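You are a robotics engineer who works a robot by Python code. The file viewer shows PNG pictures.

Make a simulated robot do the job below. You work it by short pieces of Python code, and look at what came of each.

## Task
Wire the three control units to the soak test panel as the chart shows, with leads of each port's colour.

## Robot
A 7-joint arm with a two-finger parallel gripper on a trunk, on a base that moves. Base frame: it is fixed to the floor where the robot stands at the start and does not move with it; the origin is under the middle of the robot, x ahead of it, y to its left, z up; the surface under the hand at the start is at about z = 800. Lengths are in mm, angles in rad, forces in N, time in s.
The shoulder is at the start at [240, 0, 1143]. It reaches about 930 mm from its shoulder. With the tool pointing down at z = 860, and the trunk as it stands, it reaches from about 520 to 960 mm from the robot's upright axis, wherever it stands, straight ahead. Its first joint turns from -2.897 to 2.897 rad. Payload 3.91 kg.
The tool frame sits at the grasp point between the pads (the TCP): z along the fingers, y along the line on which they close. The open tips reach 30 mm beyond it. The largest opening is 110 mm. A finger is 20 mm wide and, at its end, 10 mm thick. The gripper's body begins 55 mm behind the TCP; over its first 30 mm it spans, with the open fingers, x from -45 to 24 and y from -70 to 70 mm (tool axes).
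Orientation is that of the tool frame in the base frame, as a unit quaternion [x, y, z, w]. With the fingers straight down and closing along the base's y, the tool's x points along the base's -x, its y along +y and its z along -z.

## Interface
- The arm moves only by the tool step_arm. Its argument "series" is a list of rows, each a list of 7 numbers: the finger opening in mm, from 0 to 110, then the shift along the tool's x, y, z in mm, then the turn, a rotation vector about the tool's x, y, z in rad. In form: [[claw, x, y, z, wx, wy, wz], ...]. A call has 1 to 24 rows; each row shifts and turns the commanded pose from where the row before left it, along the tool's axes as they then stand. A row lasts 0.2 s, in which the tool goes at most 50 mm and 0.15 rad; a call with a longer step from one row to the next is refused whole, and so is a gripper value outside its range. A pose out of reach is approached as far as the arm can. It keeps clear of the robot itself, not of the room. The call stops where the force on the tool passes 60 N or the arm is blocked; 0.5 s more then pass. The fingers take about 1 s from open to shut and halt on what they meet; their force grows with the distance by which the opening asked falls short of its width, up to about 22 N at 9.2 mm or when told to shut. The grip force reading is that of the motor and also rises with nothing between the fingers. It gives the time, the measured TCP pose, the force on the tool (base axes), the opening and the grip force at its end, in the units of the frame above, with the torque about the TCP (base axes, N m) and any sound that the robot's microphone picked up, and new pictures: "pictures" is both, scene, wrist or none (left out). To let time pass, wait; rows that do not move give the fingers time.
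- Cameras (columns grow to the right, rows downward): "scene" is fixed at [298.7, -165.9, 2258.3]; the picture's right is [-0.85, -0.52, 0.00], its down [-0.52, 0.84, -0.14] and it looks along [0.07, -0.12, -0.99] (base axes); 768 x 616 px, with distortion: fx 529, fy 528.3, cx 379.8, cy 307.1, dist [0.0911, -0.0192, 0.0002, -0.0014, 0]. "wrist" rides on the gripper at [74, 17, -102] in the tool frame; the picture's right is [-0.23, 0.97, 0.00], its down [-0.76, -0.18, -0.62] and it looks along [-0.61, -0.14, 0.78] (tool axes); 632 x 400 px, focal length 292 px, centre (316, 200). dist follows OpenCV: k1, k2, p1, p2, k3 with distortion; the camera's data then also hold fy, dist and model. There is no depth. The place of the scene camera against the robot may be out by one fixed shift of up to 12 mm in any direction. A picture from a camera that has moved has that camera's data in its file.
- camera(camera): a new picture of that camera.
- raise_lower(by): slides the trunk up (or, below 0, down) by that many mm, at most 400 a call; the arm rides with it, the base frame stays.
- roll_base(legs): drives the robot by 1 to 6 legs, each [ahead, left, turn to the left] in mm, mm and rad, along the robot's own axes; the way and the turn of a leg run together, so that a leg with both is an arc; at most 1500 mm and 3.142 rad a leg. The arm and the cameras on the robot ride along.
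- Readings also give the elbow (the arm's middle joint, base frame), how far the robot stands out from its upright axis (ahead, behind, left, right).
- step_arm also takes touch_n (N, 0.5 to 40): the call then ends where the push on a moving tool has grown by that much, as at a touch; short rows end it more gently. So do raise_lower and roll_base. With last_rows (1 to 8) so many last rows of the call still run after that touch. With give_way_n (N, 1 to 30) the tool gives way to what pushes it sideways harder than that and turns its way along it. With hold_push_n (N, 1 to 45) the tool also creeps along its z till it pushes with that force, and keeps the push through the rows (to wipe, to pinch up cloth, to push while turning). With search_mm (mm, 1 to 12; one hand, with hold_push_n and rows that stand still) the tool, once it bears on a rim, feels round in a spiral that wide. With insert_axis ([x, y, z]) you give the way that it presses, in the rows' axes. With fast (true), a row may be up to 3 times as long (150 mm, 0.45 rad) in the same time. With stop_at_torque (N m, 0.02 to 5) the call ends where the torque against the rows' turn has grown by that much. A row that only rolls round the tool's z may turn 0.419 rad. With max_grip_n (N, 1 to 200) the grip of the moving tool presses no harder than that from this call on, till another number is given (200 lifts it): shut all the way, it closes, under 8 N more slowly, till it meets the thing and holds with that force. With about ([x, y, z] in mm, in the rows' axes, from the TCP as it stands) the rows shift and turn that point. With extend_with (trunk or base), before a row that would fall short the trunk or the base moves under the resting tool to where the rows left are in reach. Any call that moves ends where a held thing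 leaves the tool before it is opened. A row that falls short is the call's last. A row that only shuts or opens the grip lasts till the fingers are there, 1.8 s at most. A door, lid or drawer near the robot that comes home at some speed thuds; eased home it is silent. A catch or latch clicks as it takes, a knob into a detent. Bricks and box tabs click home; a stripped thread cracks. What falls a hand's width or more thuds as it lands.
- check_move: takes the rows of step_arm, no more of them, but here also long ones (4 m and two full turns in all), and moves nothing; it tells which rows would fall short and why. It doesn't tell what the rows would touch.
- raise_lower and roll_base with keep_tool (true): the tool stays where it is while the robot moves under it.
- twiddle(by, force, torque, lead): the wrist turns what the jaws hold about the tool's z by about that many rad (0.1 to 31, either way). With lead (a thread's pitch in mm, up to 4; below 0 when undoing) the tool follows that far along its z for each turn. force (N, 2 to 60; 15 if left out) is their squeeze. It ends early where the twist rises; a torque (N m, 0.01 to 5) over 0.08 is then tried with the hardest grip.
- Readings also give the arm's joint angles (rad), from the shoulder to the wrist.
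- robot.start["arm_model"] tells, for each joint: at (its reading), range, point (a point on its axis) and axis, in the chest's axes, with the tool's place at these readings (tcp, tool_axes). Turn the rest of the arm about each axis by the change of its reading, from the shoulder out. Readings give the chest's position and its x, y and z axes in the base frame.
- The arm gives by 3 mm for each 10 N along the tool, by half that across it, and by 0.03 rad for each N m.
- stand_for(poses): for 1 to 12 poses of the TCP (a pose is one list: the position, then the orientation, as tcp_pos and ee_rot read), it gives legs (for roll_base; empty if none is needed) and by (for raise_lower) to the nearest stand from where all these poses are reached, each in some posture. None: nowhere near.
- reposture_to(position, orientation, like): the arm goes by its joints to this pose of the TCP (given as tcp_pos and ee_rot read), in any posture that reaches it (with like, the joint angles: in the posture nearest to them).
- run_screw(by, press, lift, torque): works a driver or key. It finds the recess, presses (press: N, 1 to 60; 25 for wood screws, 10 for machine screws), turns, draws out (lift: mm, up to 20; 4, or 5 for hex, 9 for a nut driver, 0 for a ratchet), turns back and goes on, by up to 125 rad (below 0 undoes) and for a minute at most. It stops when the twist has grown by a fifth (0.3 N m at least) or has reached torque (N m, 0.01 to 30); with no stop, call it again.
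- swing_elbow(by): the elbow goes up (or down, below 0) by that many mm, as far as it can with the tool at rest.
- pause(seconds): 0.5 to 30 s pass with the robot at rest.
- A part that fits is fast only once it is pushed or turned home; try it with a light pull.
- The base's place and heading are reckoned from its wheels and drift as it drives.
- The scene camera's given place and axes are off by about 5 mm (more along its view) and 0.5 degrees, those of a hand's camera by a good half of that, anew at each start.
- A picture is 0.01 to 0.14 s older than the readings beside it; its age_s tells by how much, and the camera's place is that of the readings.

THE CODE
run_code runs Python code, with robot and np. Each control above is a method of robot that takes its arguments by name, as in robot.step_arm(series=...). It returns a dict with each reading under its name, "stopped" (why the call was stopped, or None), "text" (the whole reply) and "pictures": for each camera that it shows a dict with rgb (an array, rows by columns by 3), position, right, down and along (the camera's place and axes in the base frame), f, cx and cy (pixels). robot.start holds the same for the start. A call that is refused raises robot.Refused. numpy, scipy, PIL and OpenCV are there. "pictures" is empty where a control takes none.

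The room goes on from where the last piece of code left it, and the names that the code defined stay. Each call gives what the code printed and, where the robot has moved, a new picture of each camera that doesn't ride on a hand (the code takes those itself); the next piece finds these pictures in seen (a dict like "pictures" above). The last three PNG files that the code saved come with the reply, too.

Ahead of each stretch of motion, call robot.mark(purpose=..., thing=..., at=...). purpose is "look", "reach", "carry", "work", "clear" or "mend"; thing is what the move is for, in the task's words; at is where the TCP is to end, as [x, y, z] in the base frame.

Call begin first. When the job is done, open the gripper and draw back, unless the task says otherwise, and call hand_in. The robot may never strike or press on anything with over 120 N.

Request:
begin()

```text
The code runs in /workdir/runs/start0.
time_s: 0.0
tcp_pos: [405.7, -256.5, 1197.2]
ee_rot: [0.0, 1.0, 0.0, 0.0]
ft_force: [-0.2, 0.0, -0.2]
torque: [0.03, -0.03, -0.02]
width: 110.0
gripper_force: 0.0
joint angles: [-0.232, 1.937, 0.951, 2.164, 0.902, 1.822, 1.004]
elbow: [564.3, 49.1, 1291.6]
trunk travel left (down, up): [-658.0, 25.0]
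robot x, y, heading: [-3.0, 2.6, -0.002]
stands out: [645.0, 340.0, 340.0, 340.0]
chest position: [140.8, 0.6, 1142.0]
chest axes: [[1.0, 0.0, 0.0], [0.0, 1.0, 0.0], [0.0, 0.0, 1.0]]
at 0 s; pictures: scene
```

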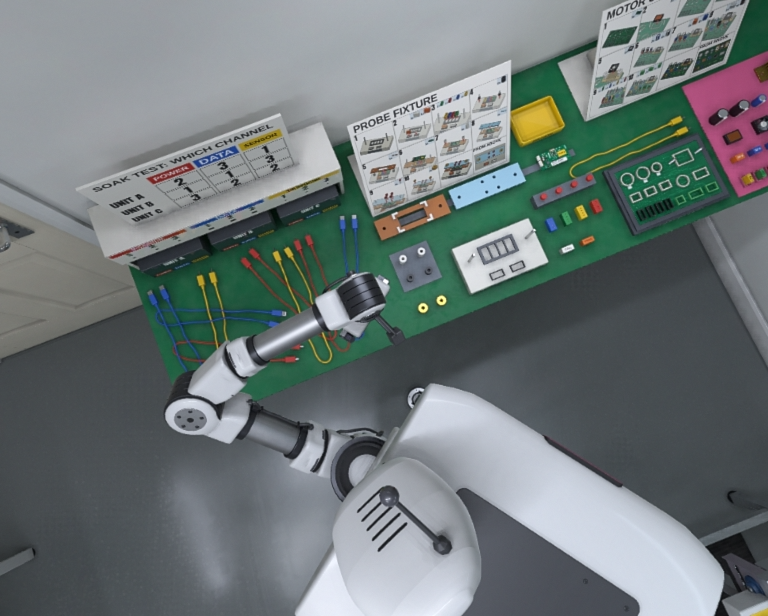

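```python
from PIL import Image
import cv2, json
print({k:(v if k not in('pictures',) else list(v.keys())) for k,v in robot.start.items()})
s=robot.camera(camera='scene'); w=robot.camera(camera='wrist')
print(s.keys())
for r in (s,w):
    for k,p in r['pictures'].items():
        print(k,{a:b for a,b in p.items() if a!='rgb'})
S=s['pictures']['scene']; W=w['pictures']['wrist']
Image.fromarray(S['rgb']).crop((70,100,420,420)).resize((1400,1280),Image.LANCZOS).save('s.png')
Image.fromarray(W['rgb']).resize((1264,800),Image.LANCZOS).save('w.png')
```

```text
{'stopped': None, 'text': 'time_s: 0.0\ntcp_pos: [405.7, -256.5, 1197.2]\nee_rot: [0.0, 1.0, 0.0, 0.0]\nft_force: [-0.2, 0.0, -0.2]\ntorque: [0.03, -0.03, -0.02]\nwidth: 110.0\ngripper_force: 0.0\njoint angles: [-0.232, 1.937, 0.951, 2.164, 0.902, 1.822, 1.004]\nelbow: [564.3, 49.1, 1291.6]\ntrunk travel left (down, up): [-658.0, 25.0]\nrobot x, y, heading: [-3.0, 2.6, -0.002]\nstands out: [645.0, 340.0, 340.0, 340.0]\nchest position: [140.8, 0.6, 1142.0]\nchest axes: [[1.0, 0.0, 0.0], [0.0, 1.0, 0.0], [0.0, 0.0, 1.0]]', 'time_s': 0.0, 'tcp_pos': [405.7, -256.5, 1197.2], 'ee_rot': [0.0, 1.0, 0.0, 0.0], 'ft_force': [-0.2, 0.0, -0.2], 'torque': [0.03, -0.03, -0.02], 'width': 110.0, 'gripper_force': 0.0, 'joint angles': [-0.232, 1.937, 0.951, 2.164, 0.902, 1.822, 1.004], 'elbow': [564.3, 49.1, 1291.6], 'trunk travel left (down, up)': [-658.0, 25.0], 'robot x, y, heading': [-3.0, 2.6, -0.002], 'stands out': [645.0, 340.0, 340.0, 340.0], 'chest position': [140.8, 0.6, 1142.0], 'chest axes': [[1.0, 0.0, 0.0], [0.0, 1.0, 0.0], [0.0, 0.0, 1.0]], 'pictures': ['scene', 'wrist'], 'arm_model': {'at': [-0.23213, 1.93679, 0.9519, 2.16421, 0.90321, 1.8223, 1.00391], 'range': [[-2.86234, 2.86234], [-1.15192, 2.16421], [-2.56563, 2.56563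], [0.03491, 2.56563], [-2.86234, 2.86234], [-2.00713, 2.00713], [-3.00197, 3.00197]], 'point': [[100.0, 0.0, 100.0], [100.0, 0.0, 0.0], [198.1, 23.2, 38.6], [426.6, 47.7, 147.9], [393.0, -56.7, 197.8], [265.7, -256.7, 258.7], [265.6, -256.7, 188.7]], 'axis': [[0.0, 0.0, -1.0], [0.2301, -0.9732, 0.0], [0.9087, 0.2149, 0.3578], [0.4171, -0.4975, -0.7606], [-0.5202, -0.8169, 0.249], [0.8435, -0.5371, 0.0], [-0.0001, -0.0001, -1.0]], 'slides': [False, False, False, False, False, False, False], 'tcp': [265.6, -256.7, 53.7], 'tool_axes': [[-1.0, 0.0002, 0.0001], [0.0002, 1.0, -0.0001], [-0.0001, -0.0001, -1.0]]}}
dict_keys(['stopped', 'text', 'taken', 'pictures'])
scene {'position': array([ 298.7, -165.9, 2258.3]), 'right': array([-0.8524, -0.523 ,  0.    ]), 'down': array([-0.5178,  0.844 , -0.1396]), 'along': array([ 0.073 , -0.119 , -0.9902]), 'f': 529.0, 'cx': 379.8, 'cy': 307.1, 'fy': 528.3, 'dist': array([ 0.0911, -0.0192,  0.0002, -0.0014,  0.    ]), 'model': 'radial', 'age_s': 0.074}
wrist {'position': array([ 330.9, -238.5, 1299. ]), 'right': array([0.2281, 0.9736, 0.0027]), 'down': array([ 0.7607, -0.1799,  0.6237]), 'along': array([ 0.6077, -0.1403, -0.7816]), 'f': 291.7, 'cx': 316.0, 'cy': 200.0, 'age_s': 0.024}
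at 0 s; pictures: s.png, w.png
```

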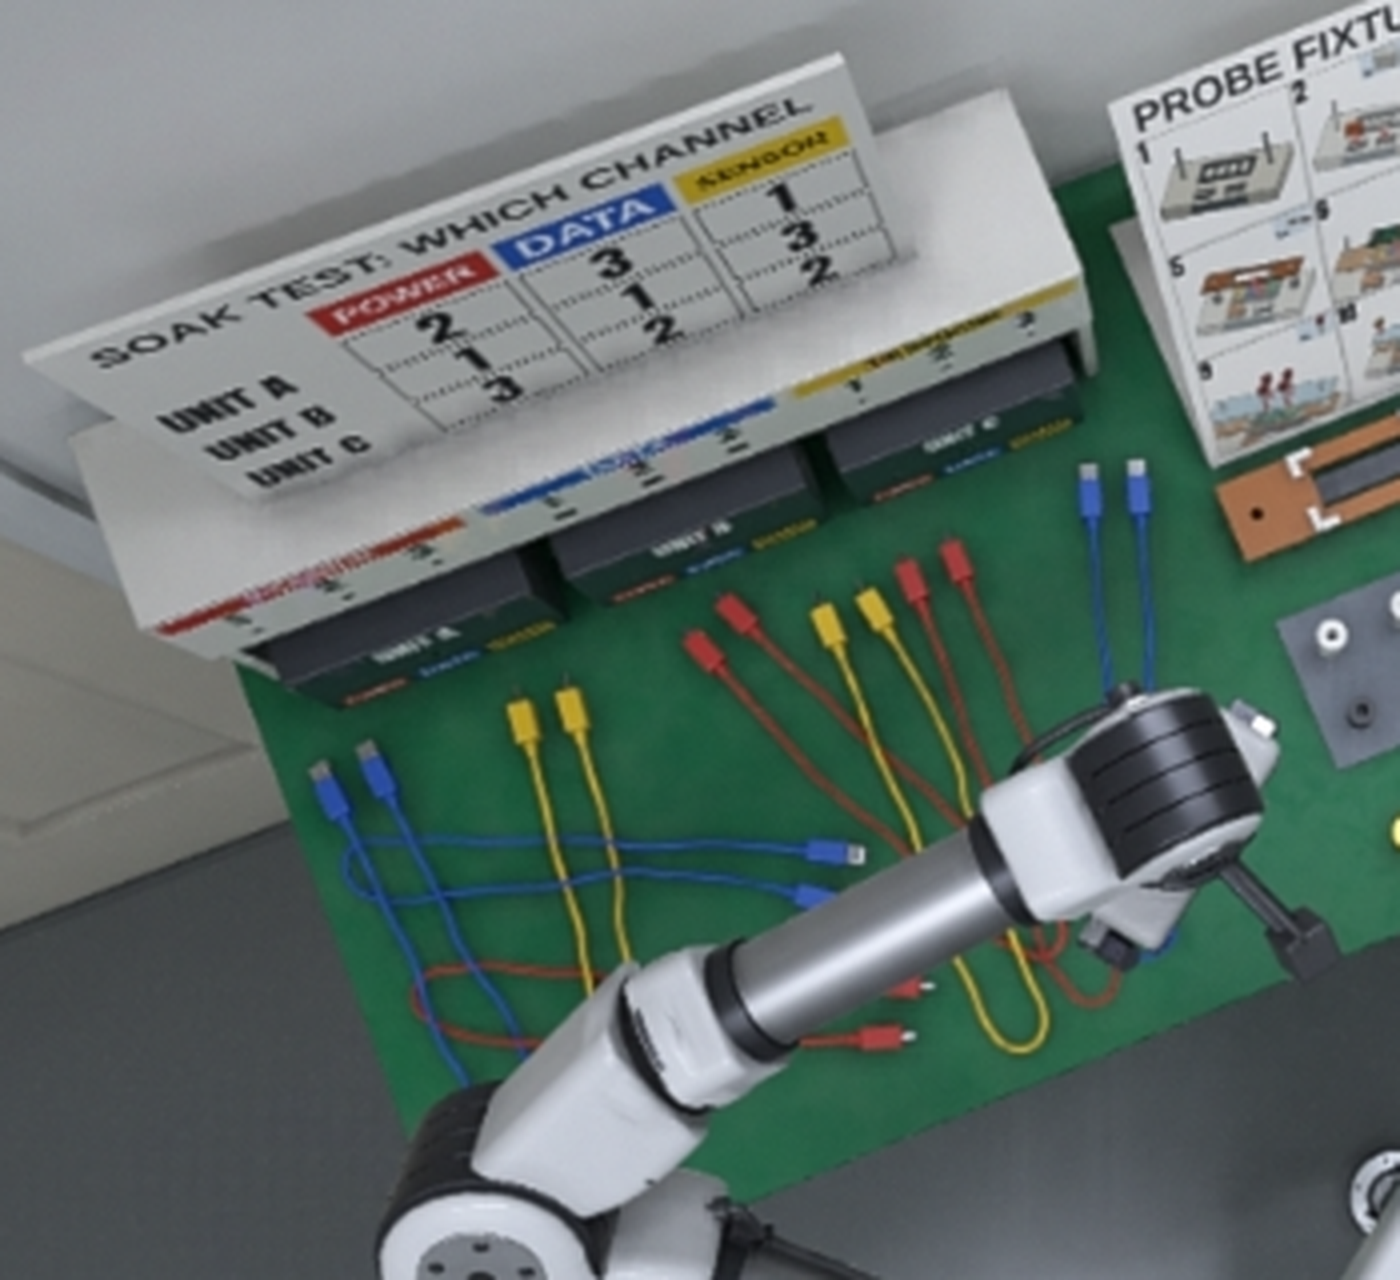

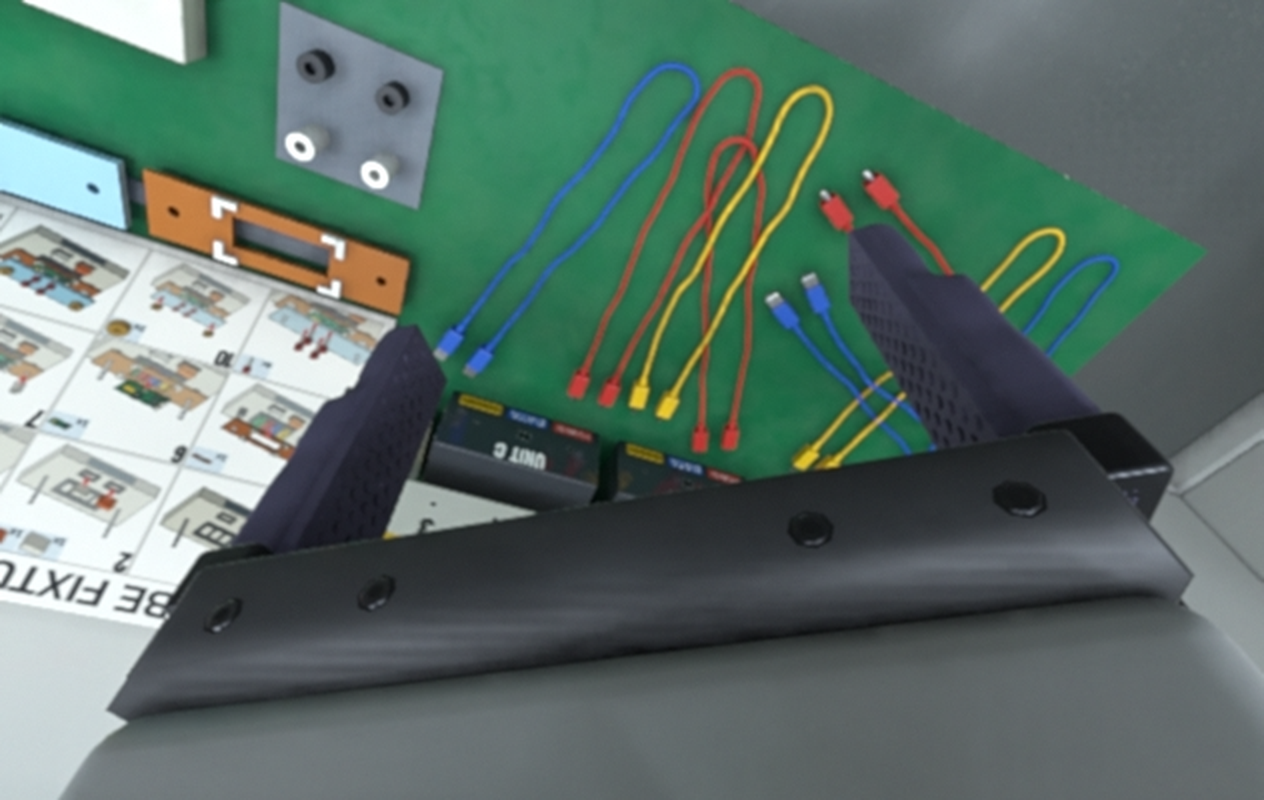

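```python
from scipy.spatial.transform import Rotation as Rot
np.set_printoptions(precision=2,suppress=True,linewidth=160)
def ray(p,uv):
    uv=np.array(uv,float)
    if 'dist' in p:
        K=np.array([[p['f'],0,p['cx']],[0,p['fy'],p['cy']],[0,0,1]])
        xy=cv2.undistortPoints(uv.reshape(1,1,2),K,np.array(p['dist'],float)).ravel()
    else: xy=np.array([(uv[0]-p['cx'])/p['f'],(uv[1]-p['cy'])/p['f']])
    d=xy[0]*np.array(p['right'])+xy[1]*np.array(p['down'])+np.array(p['along'])
    return np.array(p['position'],float),d/np.linalg.norm(d)
def onz(p,uv,z):
    o,d=ray(p,uv); return o+d*(z-o[2])/d[2]
def proj(p,P):
    P=np.atleast_2d(P)-p['position']
    c=np.stack([P@p['right'],P@p['down'],P@p['along']],1)
    x=c[:,0]/c[:,2];y=c[:,1]/c[:,2]
    if 'dist' in p:
        k1,k2,p1,p2,k3=p['dist'];r2=x*x+y*y;g=1+k1*r2+k2*r2*r2
        x,y=x*g+2*p1*x*y+p2*(r2+2*x*x),y*g+p1*(r2+2*y*y)+2*p2*x*y
    return np.stack([x*p['f']+p['cx'],y*p.get('fy',p['f'])+p['cy']],1)
def tri(obs):
    A=np.zeros((3,3));b=np.zeros(3)
    for p,uv in obs:
        o,d=ray(p,uv);M=np.eye(3)-np.outer(d,d);A+=M;b+=M@o
    X=np.linalg.solve(A,b)
    return X,[float(np.linalg.norm(proj(p,X)[0]-uv)) for p,uv in obs]
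def sc(u,v): return (70+u/4-0.375,100+v/4-0.375)
def wc(u,v): return (u/2-.25,v/2-.25)
for n,a,b in [('blueR',sc(1138,495),wc(451,342)),('blueL',sc(1090,498),wc(481,360)),('red1',sc(957,562),wc(579,384)),('red2',sc(911,581),wc(610,391)),('y1',sc(875,609),wc(639,394)),('y2',sc(827,624),wc(667,404)),('r3',sc(736,612),wc(701,438)),('r4',sc(703,651),wc(731,435)),('redh',sc(880,1037),wc(881,192)),('blueh',sc(826,852),wc(784,314)),('white',sc(1331,635),wc(375,174))]:
    print(n,tri([(S,a),(W,b)]),onz(S,a,805),onz(W,b,805))
print('front edge',onz(S,sc(760,1200),800),onz(S,sc(1400,930),800),onz(S,(680,226),800))
print('left edge',onz(S,sc(240,680),800),onz(S,sc(410,1135),800))
print('unit front bottom',onz(S,sc(340,710),800),onz(S,sc(565,625),800),onz(S,sc(610,605),800),onz(S,sc(825,520),800),onz(S,sc(870,505),800),onz(S,sc(1082,422),800))
```

```text
blueR (array([ 601.88, -502.16,  791.09]), [3.4741165733888684, 5.123015010086221]) [ 593.06 -506.84  805.  ] [ 600.1  -487.06  805.  ]
blueL (array([ 628.65, -480.44,  794.34]), [3.7196931984527706, 5.285090443464011]) [ 620.78 -487.18  805.  ] [ 627.48 -466.26  805.  ]
red1 (array([ 678.42, -388.13,  804.43]), [3.8775053355628075, 5.192036179715418]) [ 675.69 -398.69  805.  ] [ 680.18 -377.21  805.  ]
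red2 (array([ 698.27, -359.58,  801.49]), [3.9678062570348454, 5.206640369194792]) [ 695.71 -370.18  805.  ] [ 696.8  -347.62  805.  ]
y1 (array([ 706.33, -328.93,  806.87]), [3.8676317700087566, 5.0703278353725185]) [ 706.21 -340.    805.  ] [ 707.9  -318.35  805.  ]
y2 (array([ 728.31, -302.46,  805.98]), [3.8599362360126404, 4.978321608471438]) [ 728.78 -313.39  805.  ] [ 728.38 -291.73  805.  ]
r3 (array([ 784.78, -275.2 ,  808.65]), [4.268956112462353, 5.265993236532828]) [ 787.08 -287.4   805.  ] [ 786.37 -263.53  805.  ]
r4 (array([ 787.65, -240.7 ,  809.89]), [4.044014646961517, 5.02526128974869]) [ 791.15 -252.11  805.  ] [ 789.68 -229.58  805.  ]
redh (array([529.93, -89.15, 846.82]), [1.9173815227787014, 3.7192329350341082]) [540.68 -90.4  805.  ] [544.08 -71.74 805.  ]
blueh (array([ 632.82, -170.53,  828.64]), [2.864065111876855, 4.383903637688219]) [ 641.57 -177.85  805.  ] [ 644.34 -159.76  805.  ]
white (array([ 432.23, -494.62,  779.79]), [2.2674721472672186, 4.405658979370746]) [ 424.14 -491.69  805.  ] [ 432.93 -479.58  805.  ]
front edge [550.35  43.19 800.  ] [ 275.79 -339.12  800.  ] [-184.6 -970.4  800. ]
left edge [1048.08  -69.91  800.  ] [773.14 127.   800.  ]
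unit front bottom [979.38 -87.68 800.  ] [ 883.81 -217.87  800.  ] [ 865.51 -246.1   800.  ] [ 772.23 -376.35  800.  ] [ 751.29 -402.2   800.  ] [ 656.23 -532.59  800.  ]
at 0 s; pictures: none, as the robot has not moved
```

```python
import time
def grab(cam,n=6):
    ps=[robot.camera(camera=cam)['pictures'][cam] for i in range(n)]
    p=dict(ps[-1]); p['rgb']=np.mean([q['rgb'].astype(float) for q in ps],0).round().astype(np.uint8); return p
S=grab('scene',8); W=grab('wrist',8); S0=S; W0=W
TH=-0.627
U=np.array([np.cos(TH),np.sin(TH),0]);V=np.array([-np.sin(TH),np.cos(TH),0]);Z=np.array([0,0,1.])
B=np.stack([U,V,Z],1)
def T(P): return np.asarray(P)@B
def Wd(p): return B@np.asarray(p,float)
def ortho(p,u0,u1,v0,v1,z,s=2,grid=50):
    us=np.arange(u1,u0,-1/s);vs=np.arange(v1,v0,-1/s)
    vv,uu=np.meshgrid(vs,us)
    P=np.stack([uu,vv,np.full_like(uu,z)],-1).reshape(-1,3)@B.T
    q=proj(p,P).reshape(len(us),len(vs),2).astype(np.float32)
    im=cv2.remap(p['rgb'],q[...,0],q[...,1],cv2.INTER_CUBIC)
    im=np.ascontiguousarray(im)
    if grid:
        for u in range(int(np.ceil(u0/grid)*grid),int(u1),grid):
            y=int((u1-u)*s);cv2.line(im,(0,y),(12,y),(255,255,255),1);cv2.putText(im,str(u),(14,y+4),0,0.4,(255,255,255),1)
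        for v in range(int(np.ceil(v0/grid)*grid),int(v1),grid):
            x=int((v1-v)*s);cv2.line(im,(x,0),(x,12),(255,255,255),1);cv2.putText(im,str(v),(x-12,24),0,0.4,(255,255,255),1)
    return im
Image.fromarray(ortho(S,300,1100,-1300,650,803,0.9,100)).save('a.png')
Image.fromarray(S['rgb']).crop((500,40,768,260)).resize((1340,1100),Image.LANCZOS).save('b.png')
Image.fromarray(ortho(W,380,950,-200,600,803,1.8)).save('c.png')
# finger outline in tool frame
R0=Rot.from_quat(robot.start['ee_rot']).as_matrix();P0=np.array(robot.start['tcp_pos'])
def onplane_tool(p,uv,R,P,ax,val):
    o,d=ray(p,uv);o=R.T@(o-P);d=R.T@d;return o+d*(val-o[ax])/d[ax]
for uv in [(414,325),(446,375),(385,535),(285,548)]: print(onplane_tool(W,wc(*uv),R0,P0,1,-55))
for uv in [(850,232),(850,295),(930,445),(985,438)]: print(onplane_tool(W,wc(*uv),R0,P0,1,55))
```

```text
[ 10.57 -55.    29.05]
[ -7.72 -55.    31.43]
[ -9.43 -55.   -23.38]
[ 11.48 -55.   -42.16]
[11.07 55.   27.64]
[-5.69 55.   27.72]
[ -9.69  55.   -22.64]
[  7.45  55.   -39.07]
at 0 s; pictures: a.png, b.png, c.png
```

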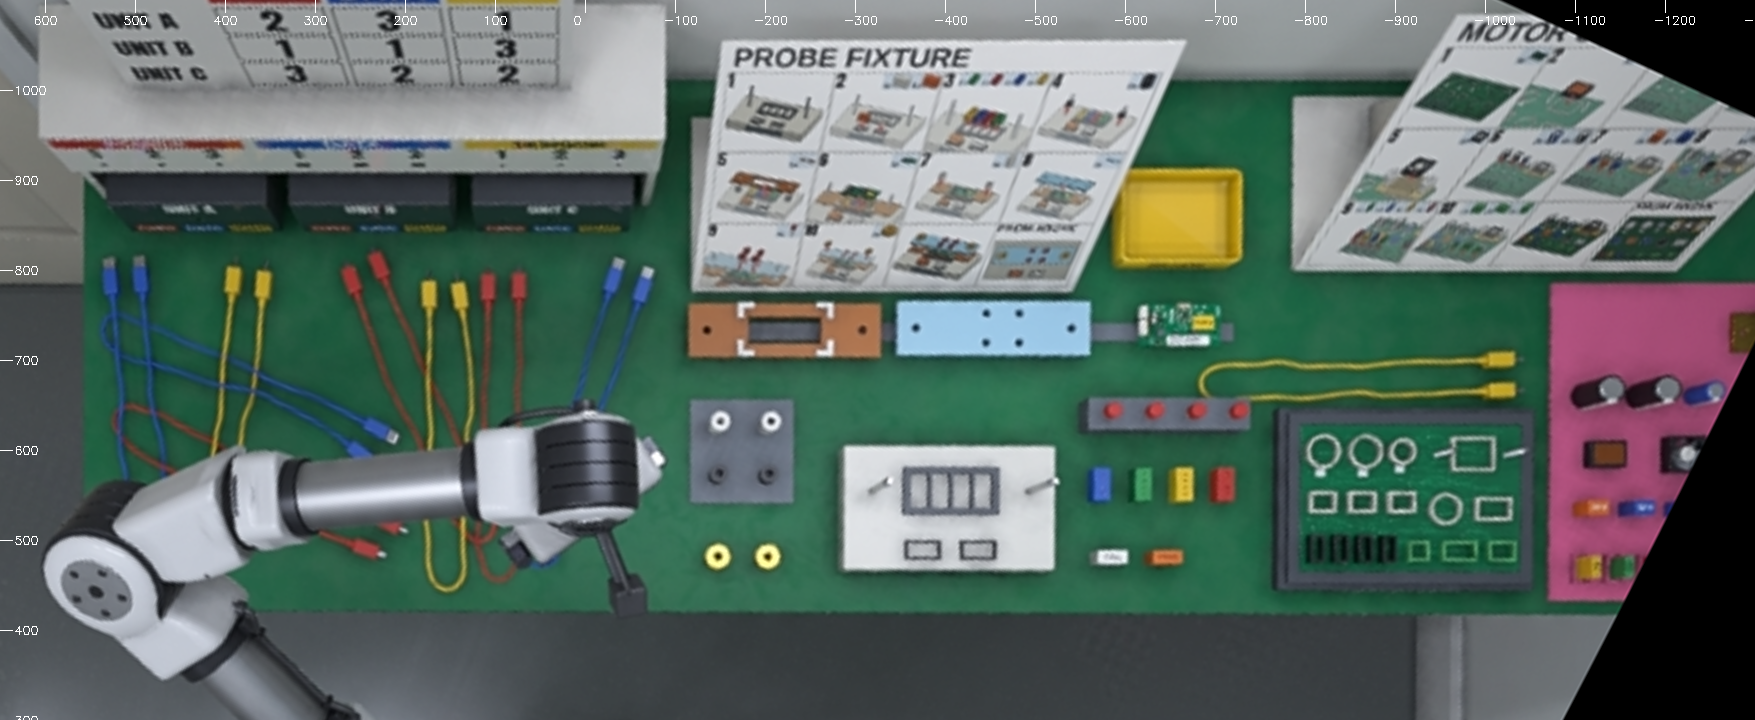

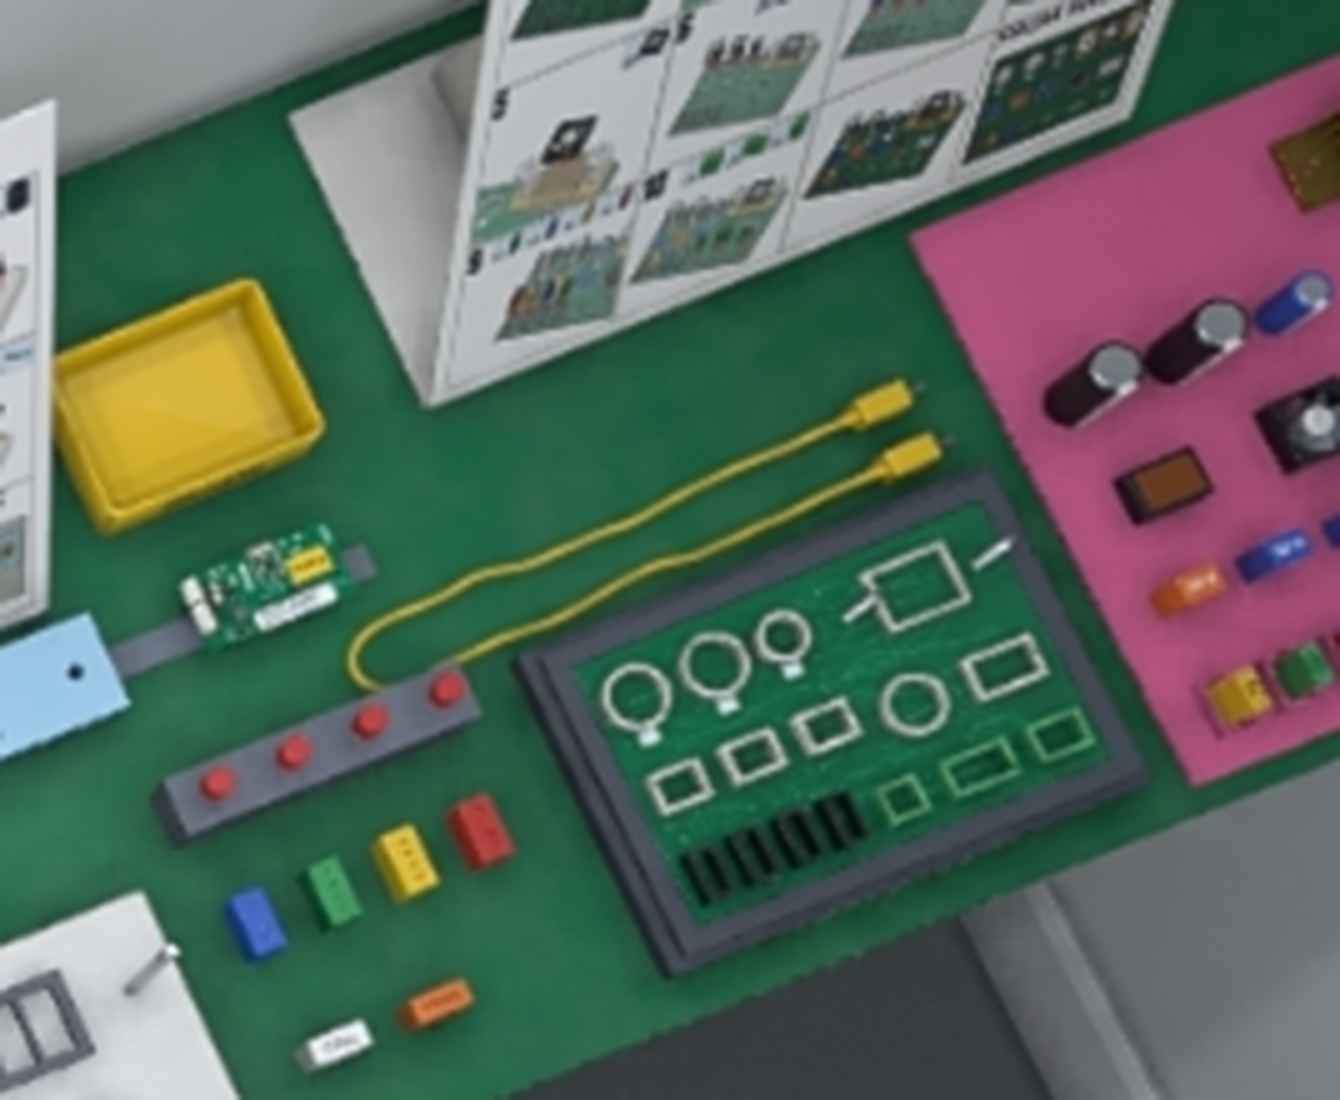

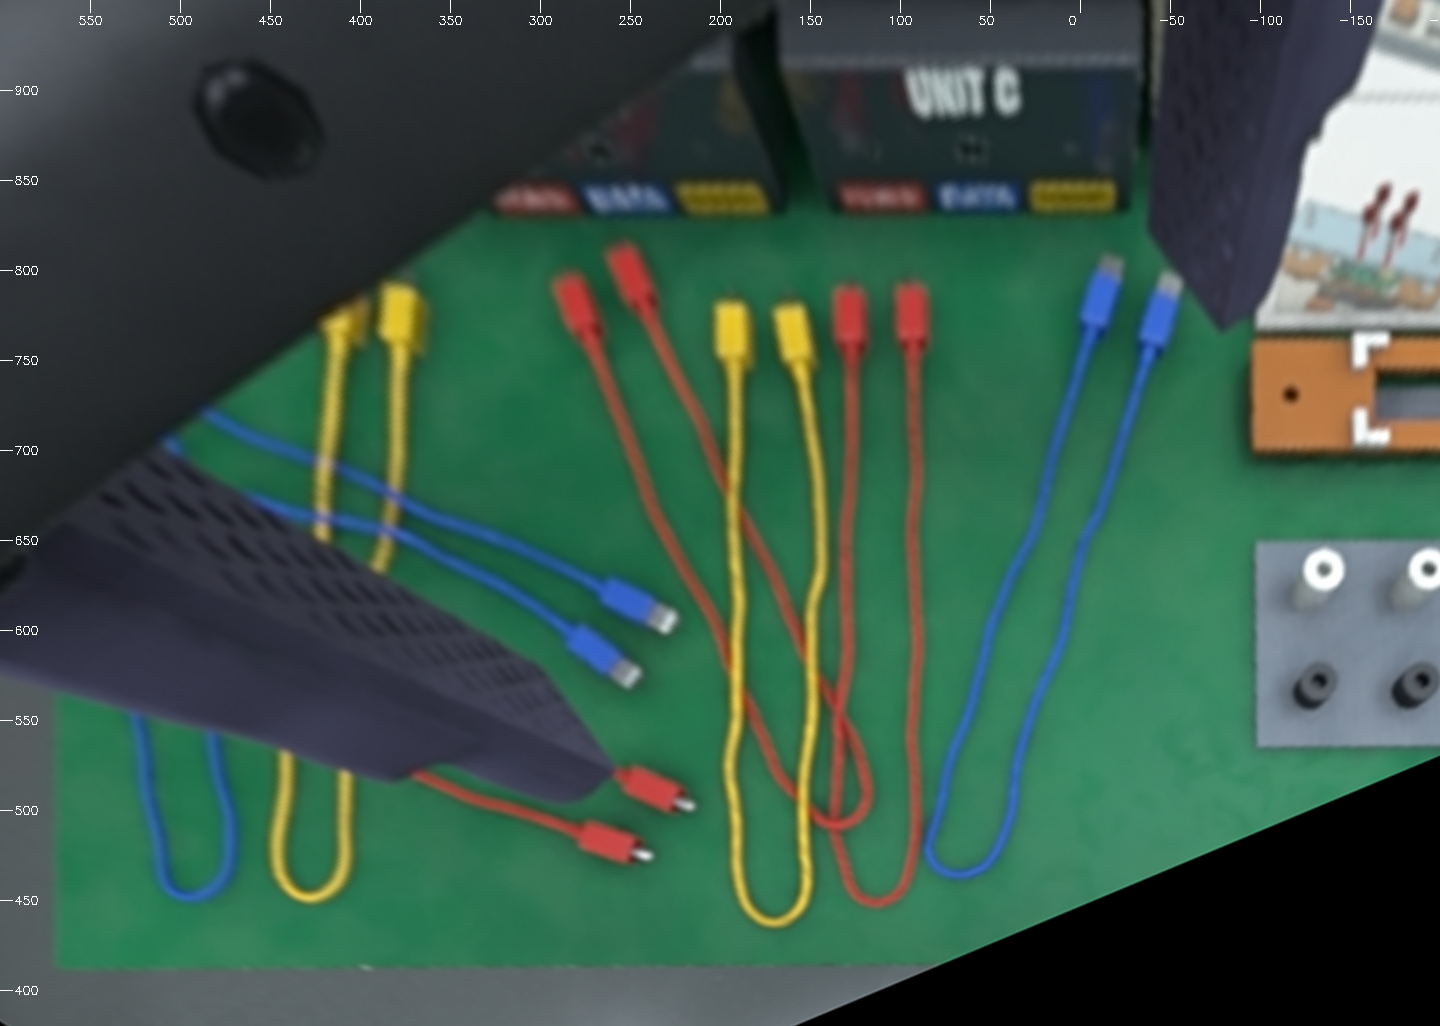

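```python
TILT=np.radians(25)
def Rtool(psi_deg,t=None):
    t=TILT if t is None else t
    psi=np.radians(psi_deg)
    a=np.cos(psi)*U+np.sin(psi)*V;l=np.cross(Z,a)
    return np.stack([-np.cos(t)*a-np.sin(t)*Z,l,np.sin(t)*a-np.cos(t)*Z],1)
def pose7(p,R): return [float(x) for x in p]+[float(x) for x in Rot.from_matrix(R).as_quat()]
def tcp_for(pt,R,off=25): return Wd(pt)-R[:,2]*off
poses=[]
for pt,psi in [((815,490,840),0),((815,5,840),0),((845,500,916),0),((845,-14,916),0),((483,262,806),-110),((600,260,806),-115),((780,545,806),0),((773,-45,806),-15)]:
    R=Rtool(psi);poses.append(pose7(tcp_for(pt,R),R))
r=robot.stand_for(poses=poses);print(r['text'])
print(onz(S,(735,497),0)@B,onz(S,(730,570),300)@B,onz(S,(700,222),0)@B,onz(S,(768,370),0)@B,onz(S,(30,552),0)@B)
Image.fromarray(S['rgb']).crop((280,330,768,616)).resize((1464,858),Image.LANCZOS).save('b.png')
```

```text
legs: [[75.0, 0.0, 0.0]]
by: 0.0
[ -604.67 -1087.04     0.  ] [-676.16 -807.23  300.  ] [  447.58 -1490.19     0.  ] [ -214.22 -1446.39     0.  ] [ 266.9  1534.37    0.  ]
at 0 s; pictures: scene, b.png
```

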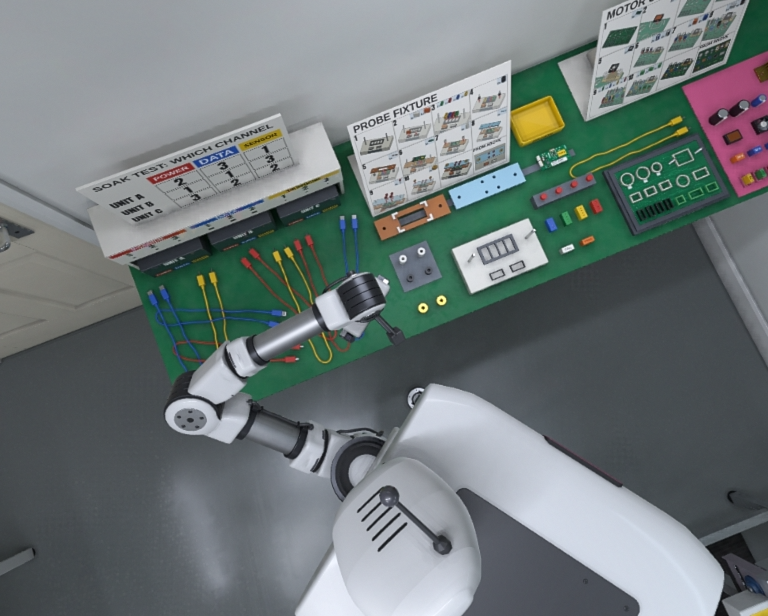

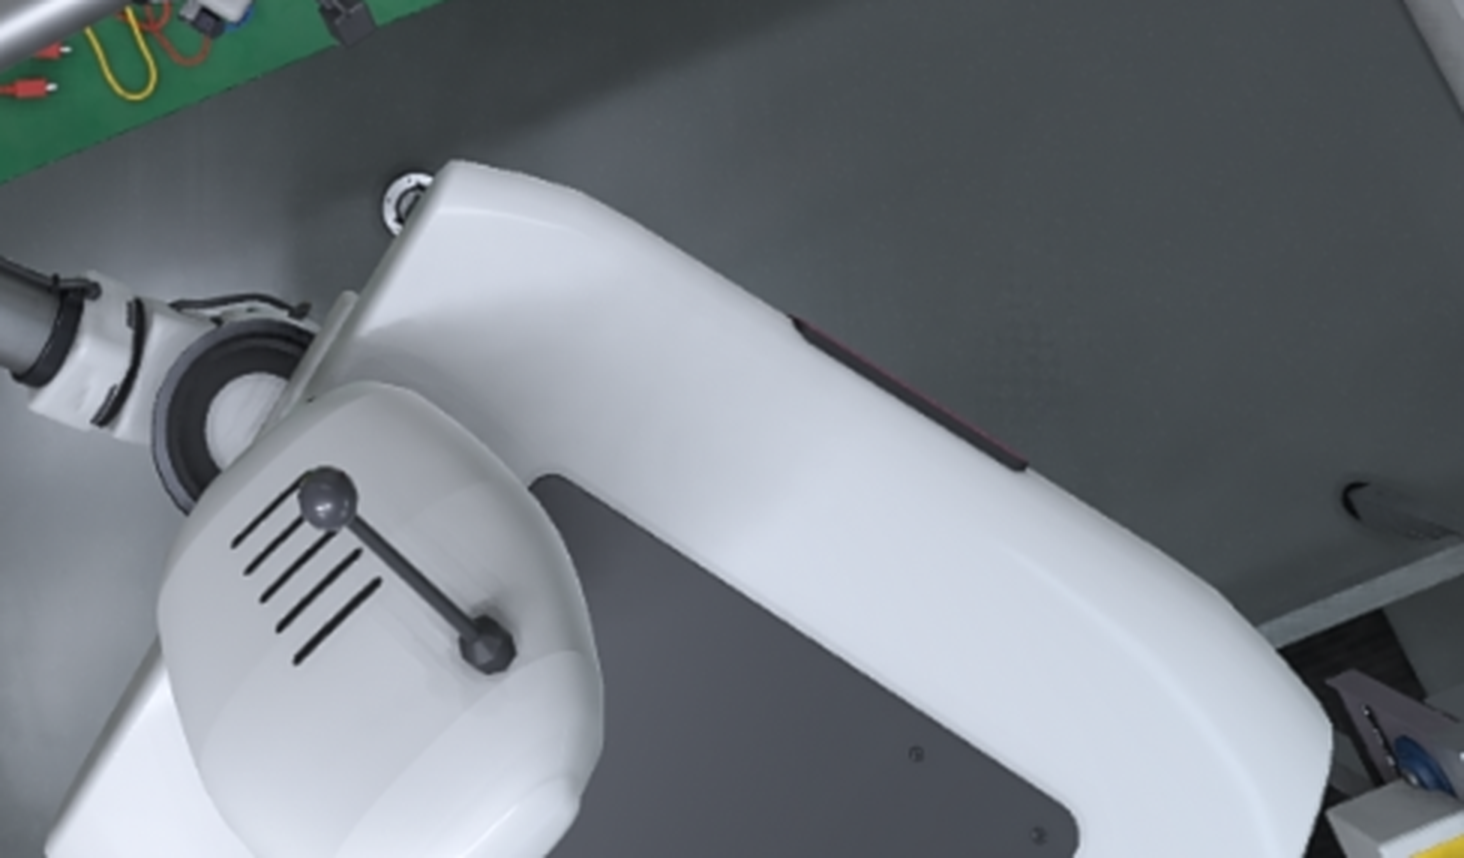

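```python
ST=dict(robot.start); LOG=[]; PICS=[]
def upd(r):
    global ST
    ST={**ST,**{k:v for k,v in r.items() if k!='pictures'}}; LOG.append({k:v for k,v in r.items() if k!='pictures'}); return r
def cur(): return np.array(ST['tcp_pos'],float),Rot.from_quat(ST['ee_rot']).as_matrix()
def rep(r=None):
    p,R=cur(); a=-np.cos(TILT)*R[:,0]+np.sin(TILT)*R[:,2]; at=T(a)
    print('stopped:',ST.get('stopped'),'| t',ST['time_s'],'tcp(T)',T(p),'grip pt',T(p+25*R[:,2]),'yaw %.2f pitch %.2f roll %.2f'%(np.degrees(np.arctan2(at[1],at[0])),np.degrees(np.arcsin(at[2])),np.degrees(np.arcsin(R[2,1]))),'F(T)',T(ST['ft_force']),'tq',T(ST['torque']),'w',ST['width'],'gf',ST['gripper_force'])
    print('   q',ST['joint angles'],'elbow',T(ST['elbow']))
    if r is not None:
        ex=[l for l in r['text'].split('\n') if l.split(':')[0] not in ('time_s','tcp_pos','ee_rot','ft_force','torque','width','gripper_force','joint angles','elbow','trunk travel left (down, up)','robot x, y, heading','stands out','chest position','chest axes')]
        if ex: print('   ',ex)
def leg_to(u,v,h):
    x,y,h0=ST['robot x, y, heading'];g=Wd([u,v,0])[:2]-[x,y]
    c,s=np.cos(h0),np.sin(h0);d=np.array([c*g[0]+s*g[1],-s*g[0]+c*g[1]]);th=h-h0
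    if abs(th)>1e-4:
        M=np.array([[np.sin(th),-(1-np.cos(th))],[1-np.cos(th),np.sin(th)]])/th; d=np.linalg.solve(M,d)
    return [float(d[0]),float(d[1]),float(th)]
leg=leg_to(-40,240,TH);print(leg)
robot.mark(purpose='reach',thing='blue lead for unit C',at=[float(x) for x in Wd([366,-17,1197])])
r=upd(robot.roll_base(legs=[leg]));rep(r);print(r['text'])
W=grab('wrist');S=grab('scene');PICS.append((W,cur(),ST['width']))
Image.fromarray(ortho(S,380,1050,-200,650,803,1.8)).save('a.png')
Image.fromarray(W['rgb']).rotate(180).resize((1264,800),Image.LANCZOS).save('w.png')
```

```text
[40.0279892400342, 243.06628280880665, -0.625]
stopped: None | t 2.4 tcp(T) [ 373.46  -10.6  1195.7 ] grip pt [ 373.5   -10.59 1170.7 ] yaw 1.14 pitch -24.89 roll 0.03 F(T) [-0.37  0.35  0.1 ] tq [ 0.    0.   -0.01] w 110.0 gf 0.1
   q [-0.232, 1.937, 0.951, 2.164, 0.904, 1.822, 1.004] elbow [ 526.67  295.89 1289.9 ]
time_s: 2.4
tcp_pos: [296.2, -227.7, 1195.7]
ee_rot: [0.299, 0.954, 0.0, 0.001]
ft_force: [-0.1, 0.5, 0.1]
torque: [0.0, 0.0, -0.01]
width: 110.0
gripper_force: 0.1
joint angles: [-0.232, 1.937, 0.951, 2.164, 0.904, 1.822, 1.004]
elbow: [600.1, -69.4, 1289.9]
trunk travel left (down, up): [-658.0, 25.0]
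robot x, y, heading: [111.4, 216.8, -0.609]
stands out: [645.0, 340.0, 340.0, 340.0]
chest position: [224.3, 135.4, 1142.2]
chest axes: [[0.8207, -0.5714, -0.0003], [0.5714, 0.8207, -0.0005], [0.0005, 0.0002, 1.0]]
at 2 s; pictures: scene, a.png, w.png
```

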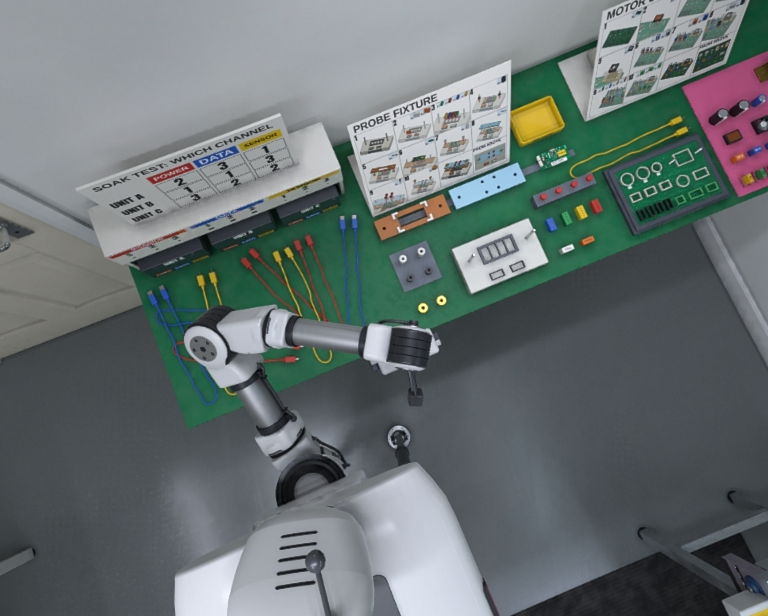

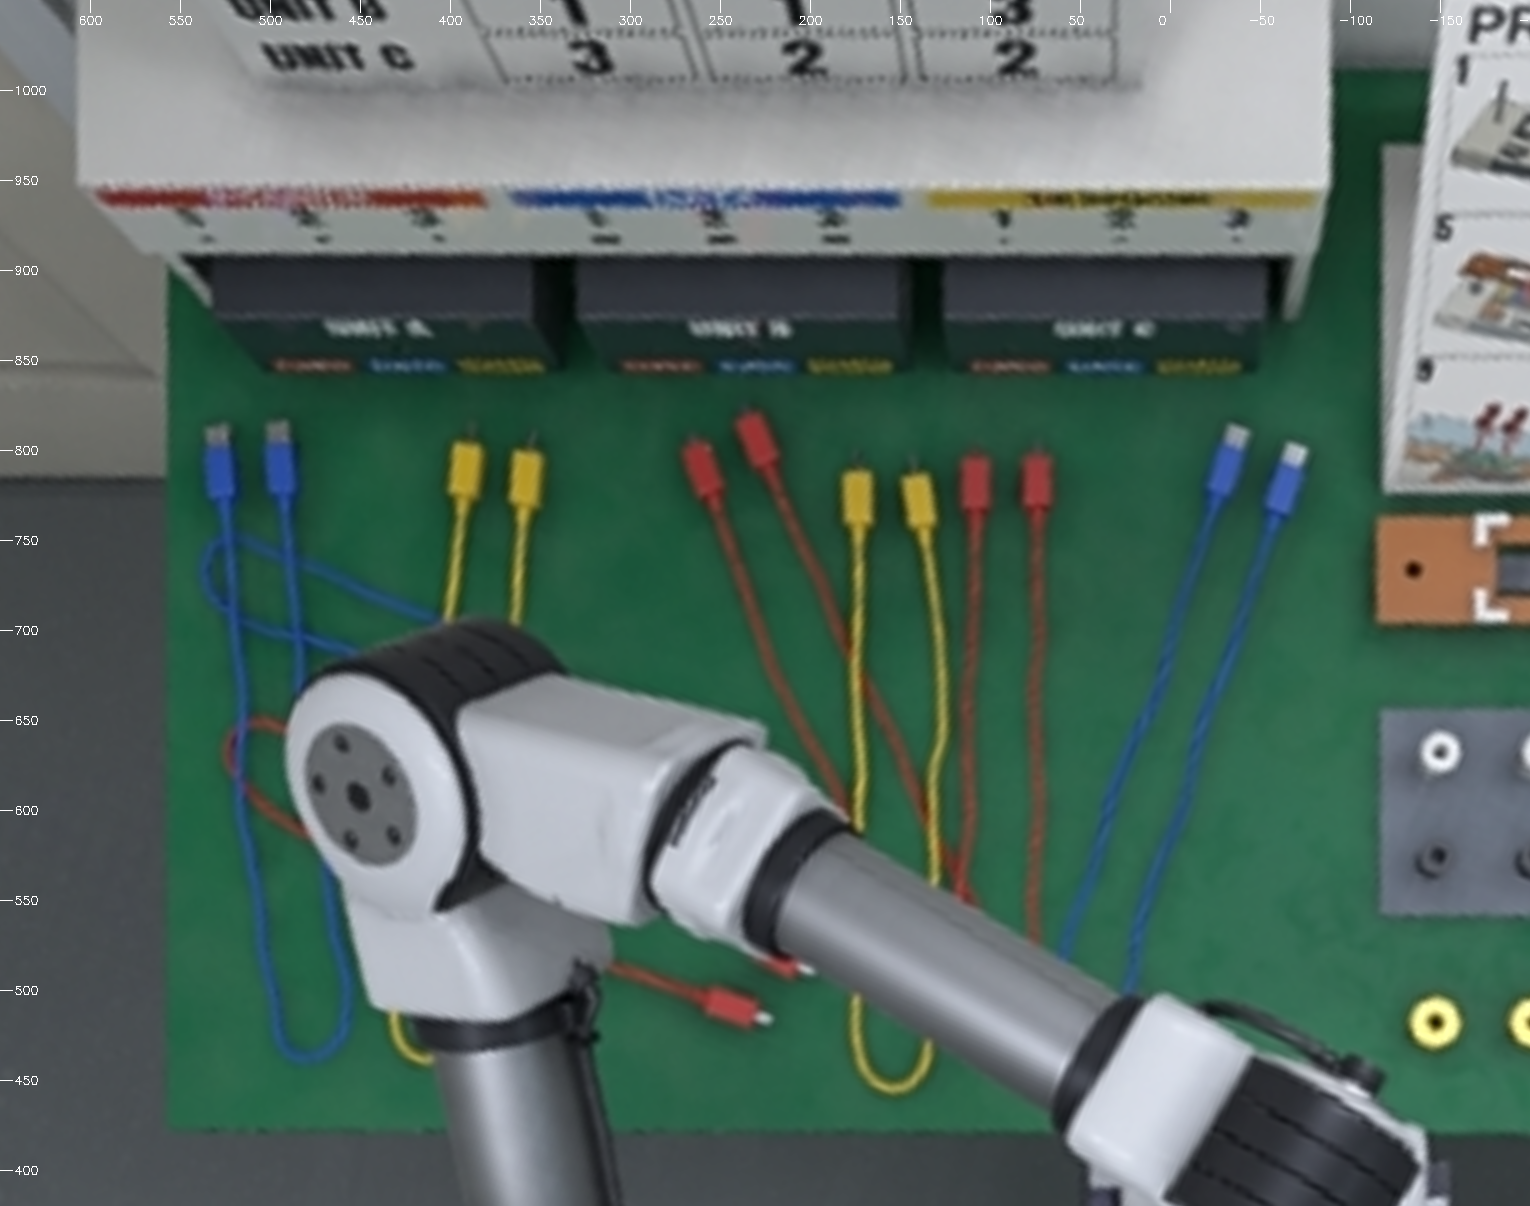

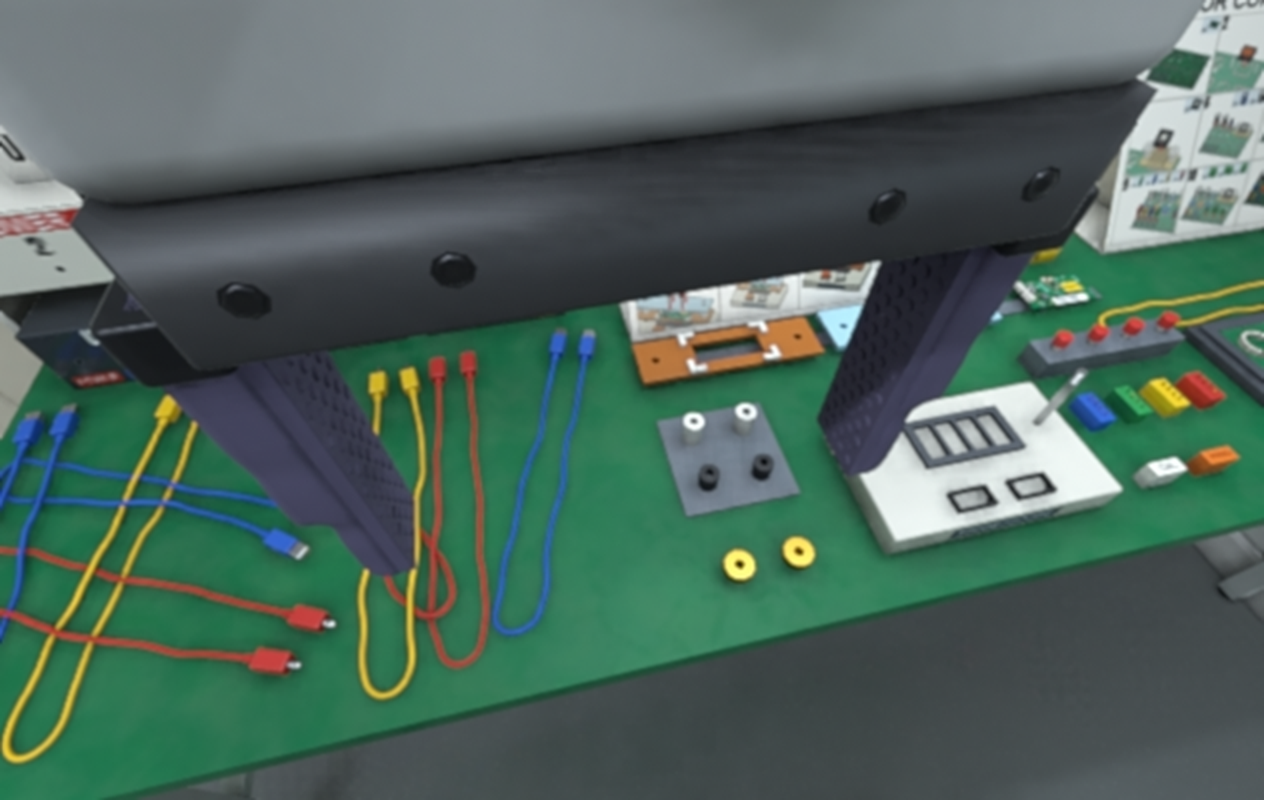

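```python
from scipy.interpolate import PchipInterpolator
from scipy.spatial.transform import Slerp
def rows_from(poses,p0,R0):
    rows=[];p,R=p0,R0
    for (q,Q,w) in poses:
        d=R.T@(q-p);wv=Rot.from_matrix(R.T@Q).as_rotvec()
        rows.append([float(w)]+[float(x) for x in d]+[float(x) for x in wv]);p,R=q,Q
    return rows
def plan(wps,w,vmax=42,wmax=0.125,nmin=2,start=None,wfrom=0.0,w0=None):
    """wps: list of (grip point in bench frame, R). grip point = TCP+25 along tool z. smooth path with eased ends"""
    p0,R0=start if start is not None else cur()
    G=[p0+25*R0[:,2]]+[Wd(g) for g,_ in wps];Rs=[R0]+[R for _,R in wps]
    s=[0]
    for i in range(1,len(G)):
        ang=np.linalg.norm(Rot.from_matrix(Rs[i-1].T@Rs[i]).as_rotvec())
        s.append(s[-1]+max(np.linalg.norm(G[i]-G[i-1])/vmax,ang/wmax,1e-3))
    s=np.array(s);Gt=np.array(G)@B
    f=PchipInterpolator(s,Gt) if len(G)>2 else (lambda x:Gt[0]+(Gt[1]-Gt[0])*x/s[1])
    sl=Slerp(s,Rot.from_matrix(np.array(Rs)))
    n=max(nmin,int(np.ceil(s[-1]))+ (2 if s[-1]>1.5 else 1))
    while True:
        v=np.minimum(1,np.minimum((np.arange(n)+0.7)/2.0,(n-np.arange(n)-0.5)/2.3));x=np.minimum(np.cumsum(v)/v.sum()*s[-1],s[-1])
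        poses=[]
        for k,xi in enumerate(x):
            R=sl(xi).as_matrix();ww=w if (w0 is None or xi/s[-1]>=wfrom) else w0
            poses.append((Wd(f(xi))-25*R[:,2],R,ww))
        rows=rows_from(poses,p0,R0);a=np.array(rows)
        if np.linalg.norm(a[:,1:4],axis=1).max()<min(49,vmax*1.2) and np.linalg.norm(a[:,4:],axis=1).max()<0.148: return rows
        n+=1
def run(rows,**kw):
    for i in range(0,len(rows),24):
        r=upd(robot.step_arm(series=rows[i:i+24],**kw))
        if r['stopped']: break
    rep(r);return r
def mark(purpose,thing,g,R):
    robot.mark(purpose=purpose,thing=thing,at=[round(float(x),1) for x in tcp_for(g,R)])
def look(n=6,name='w.png'):
    global W
    W=grab('wrist',n);PICS.append((W,cur(),ST['width']))
    if name: Image.fromarray(W['rgb']).rotate(180).resize((1580,1000),Image.BICUBIC).save(name)
    return W
def wp(u,v,s=2.5): return (631-((u+0.5)/s-0.5),399-((v+0.5)/s-0.5))
R=Rtool(-8);g=(660,0,950)
rows=plan([(g,R)],30)
print(len(rows),robot.check_move(series=rows)['text'])
mark('reach','blue lead for unit C',g,R)
r=run(rows);look()
```

```text
11 every row is in reach
stopped: None | t 4.9 tcp(T) [648.33   1.34 972.  ] grip pt [658.69  -0.06 949.29] yaw -8.04 pitch -0.28 roll 0.14 F(T) [-0.75  0.69 -0.3 ] tq [ 0.01 -0.    0.01] w 30.5 gf 0.0
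   q [-0.443, 1.691, 1.604, 2.066, 1.913, 1.449, 1.639] elbow [ 540.98  372.44 1185.  ]
    ["joints allow a turn about the tool's z of: [1.396, -4.887]"]
at 5 s; pictures: scene, w.png
```

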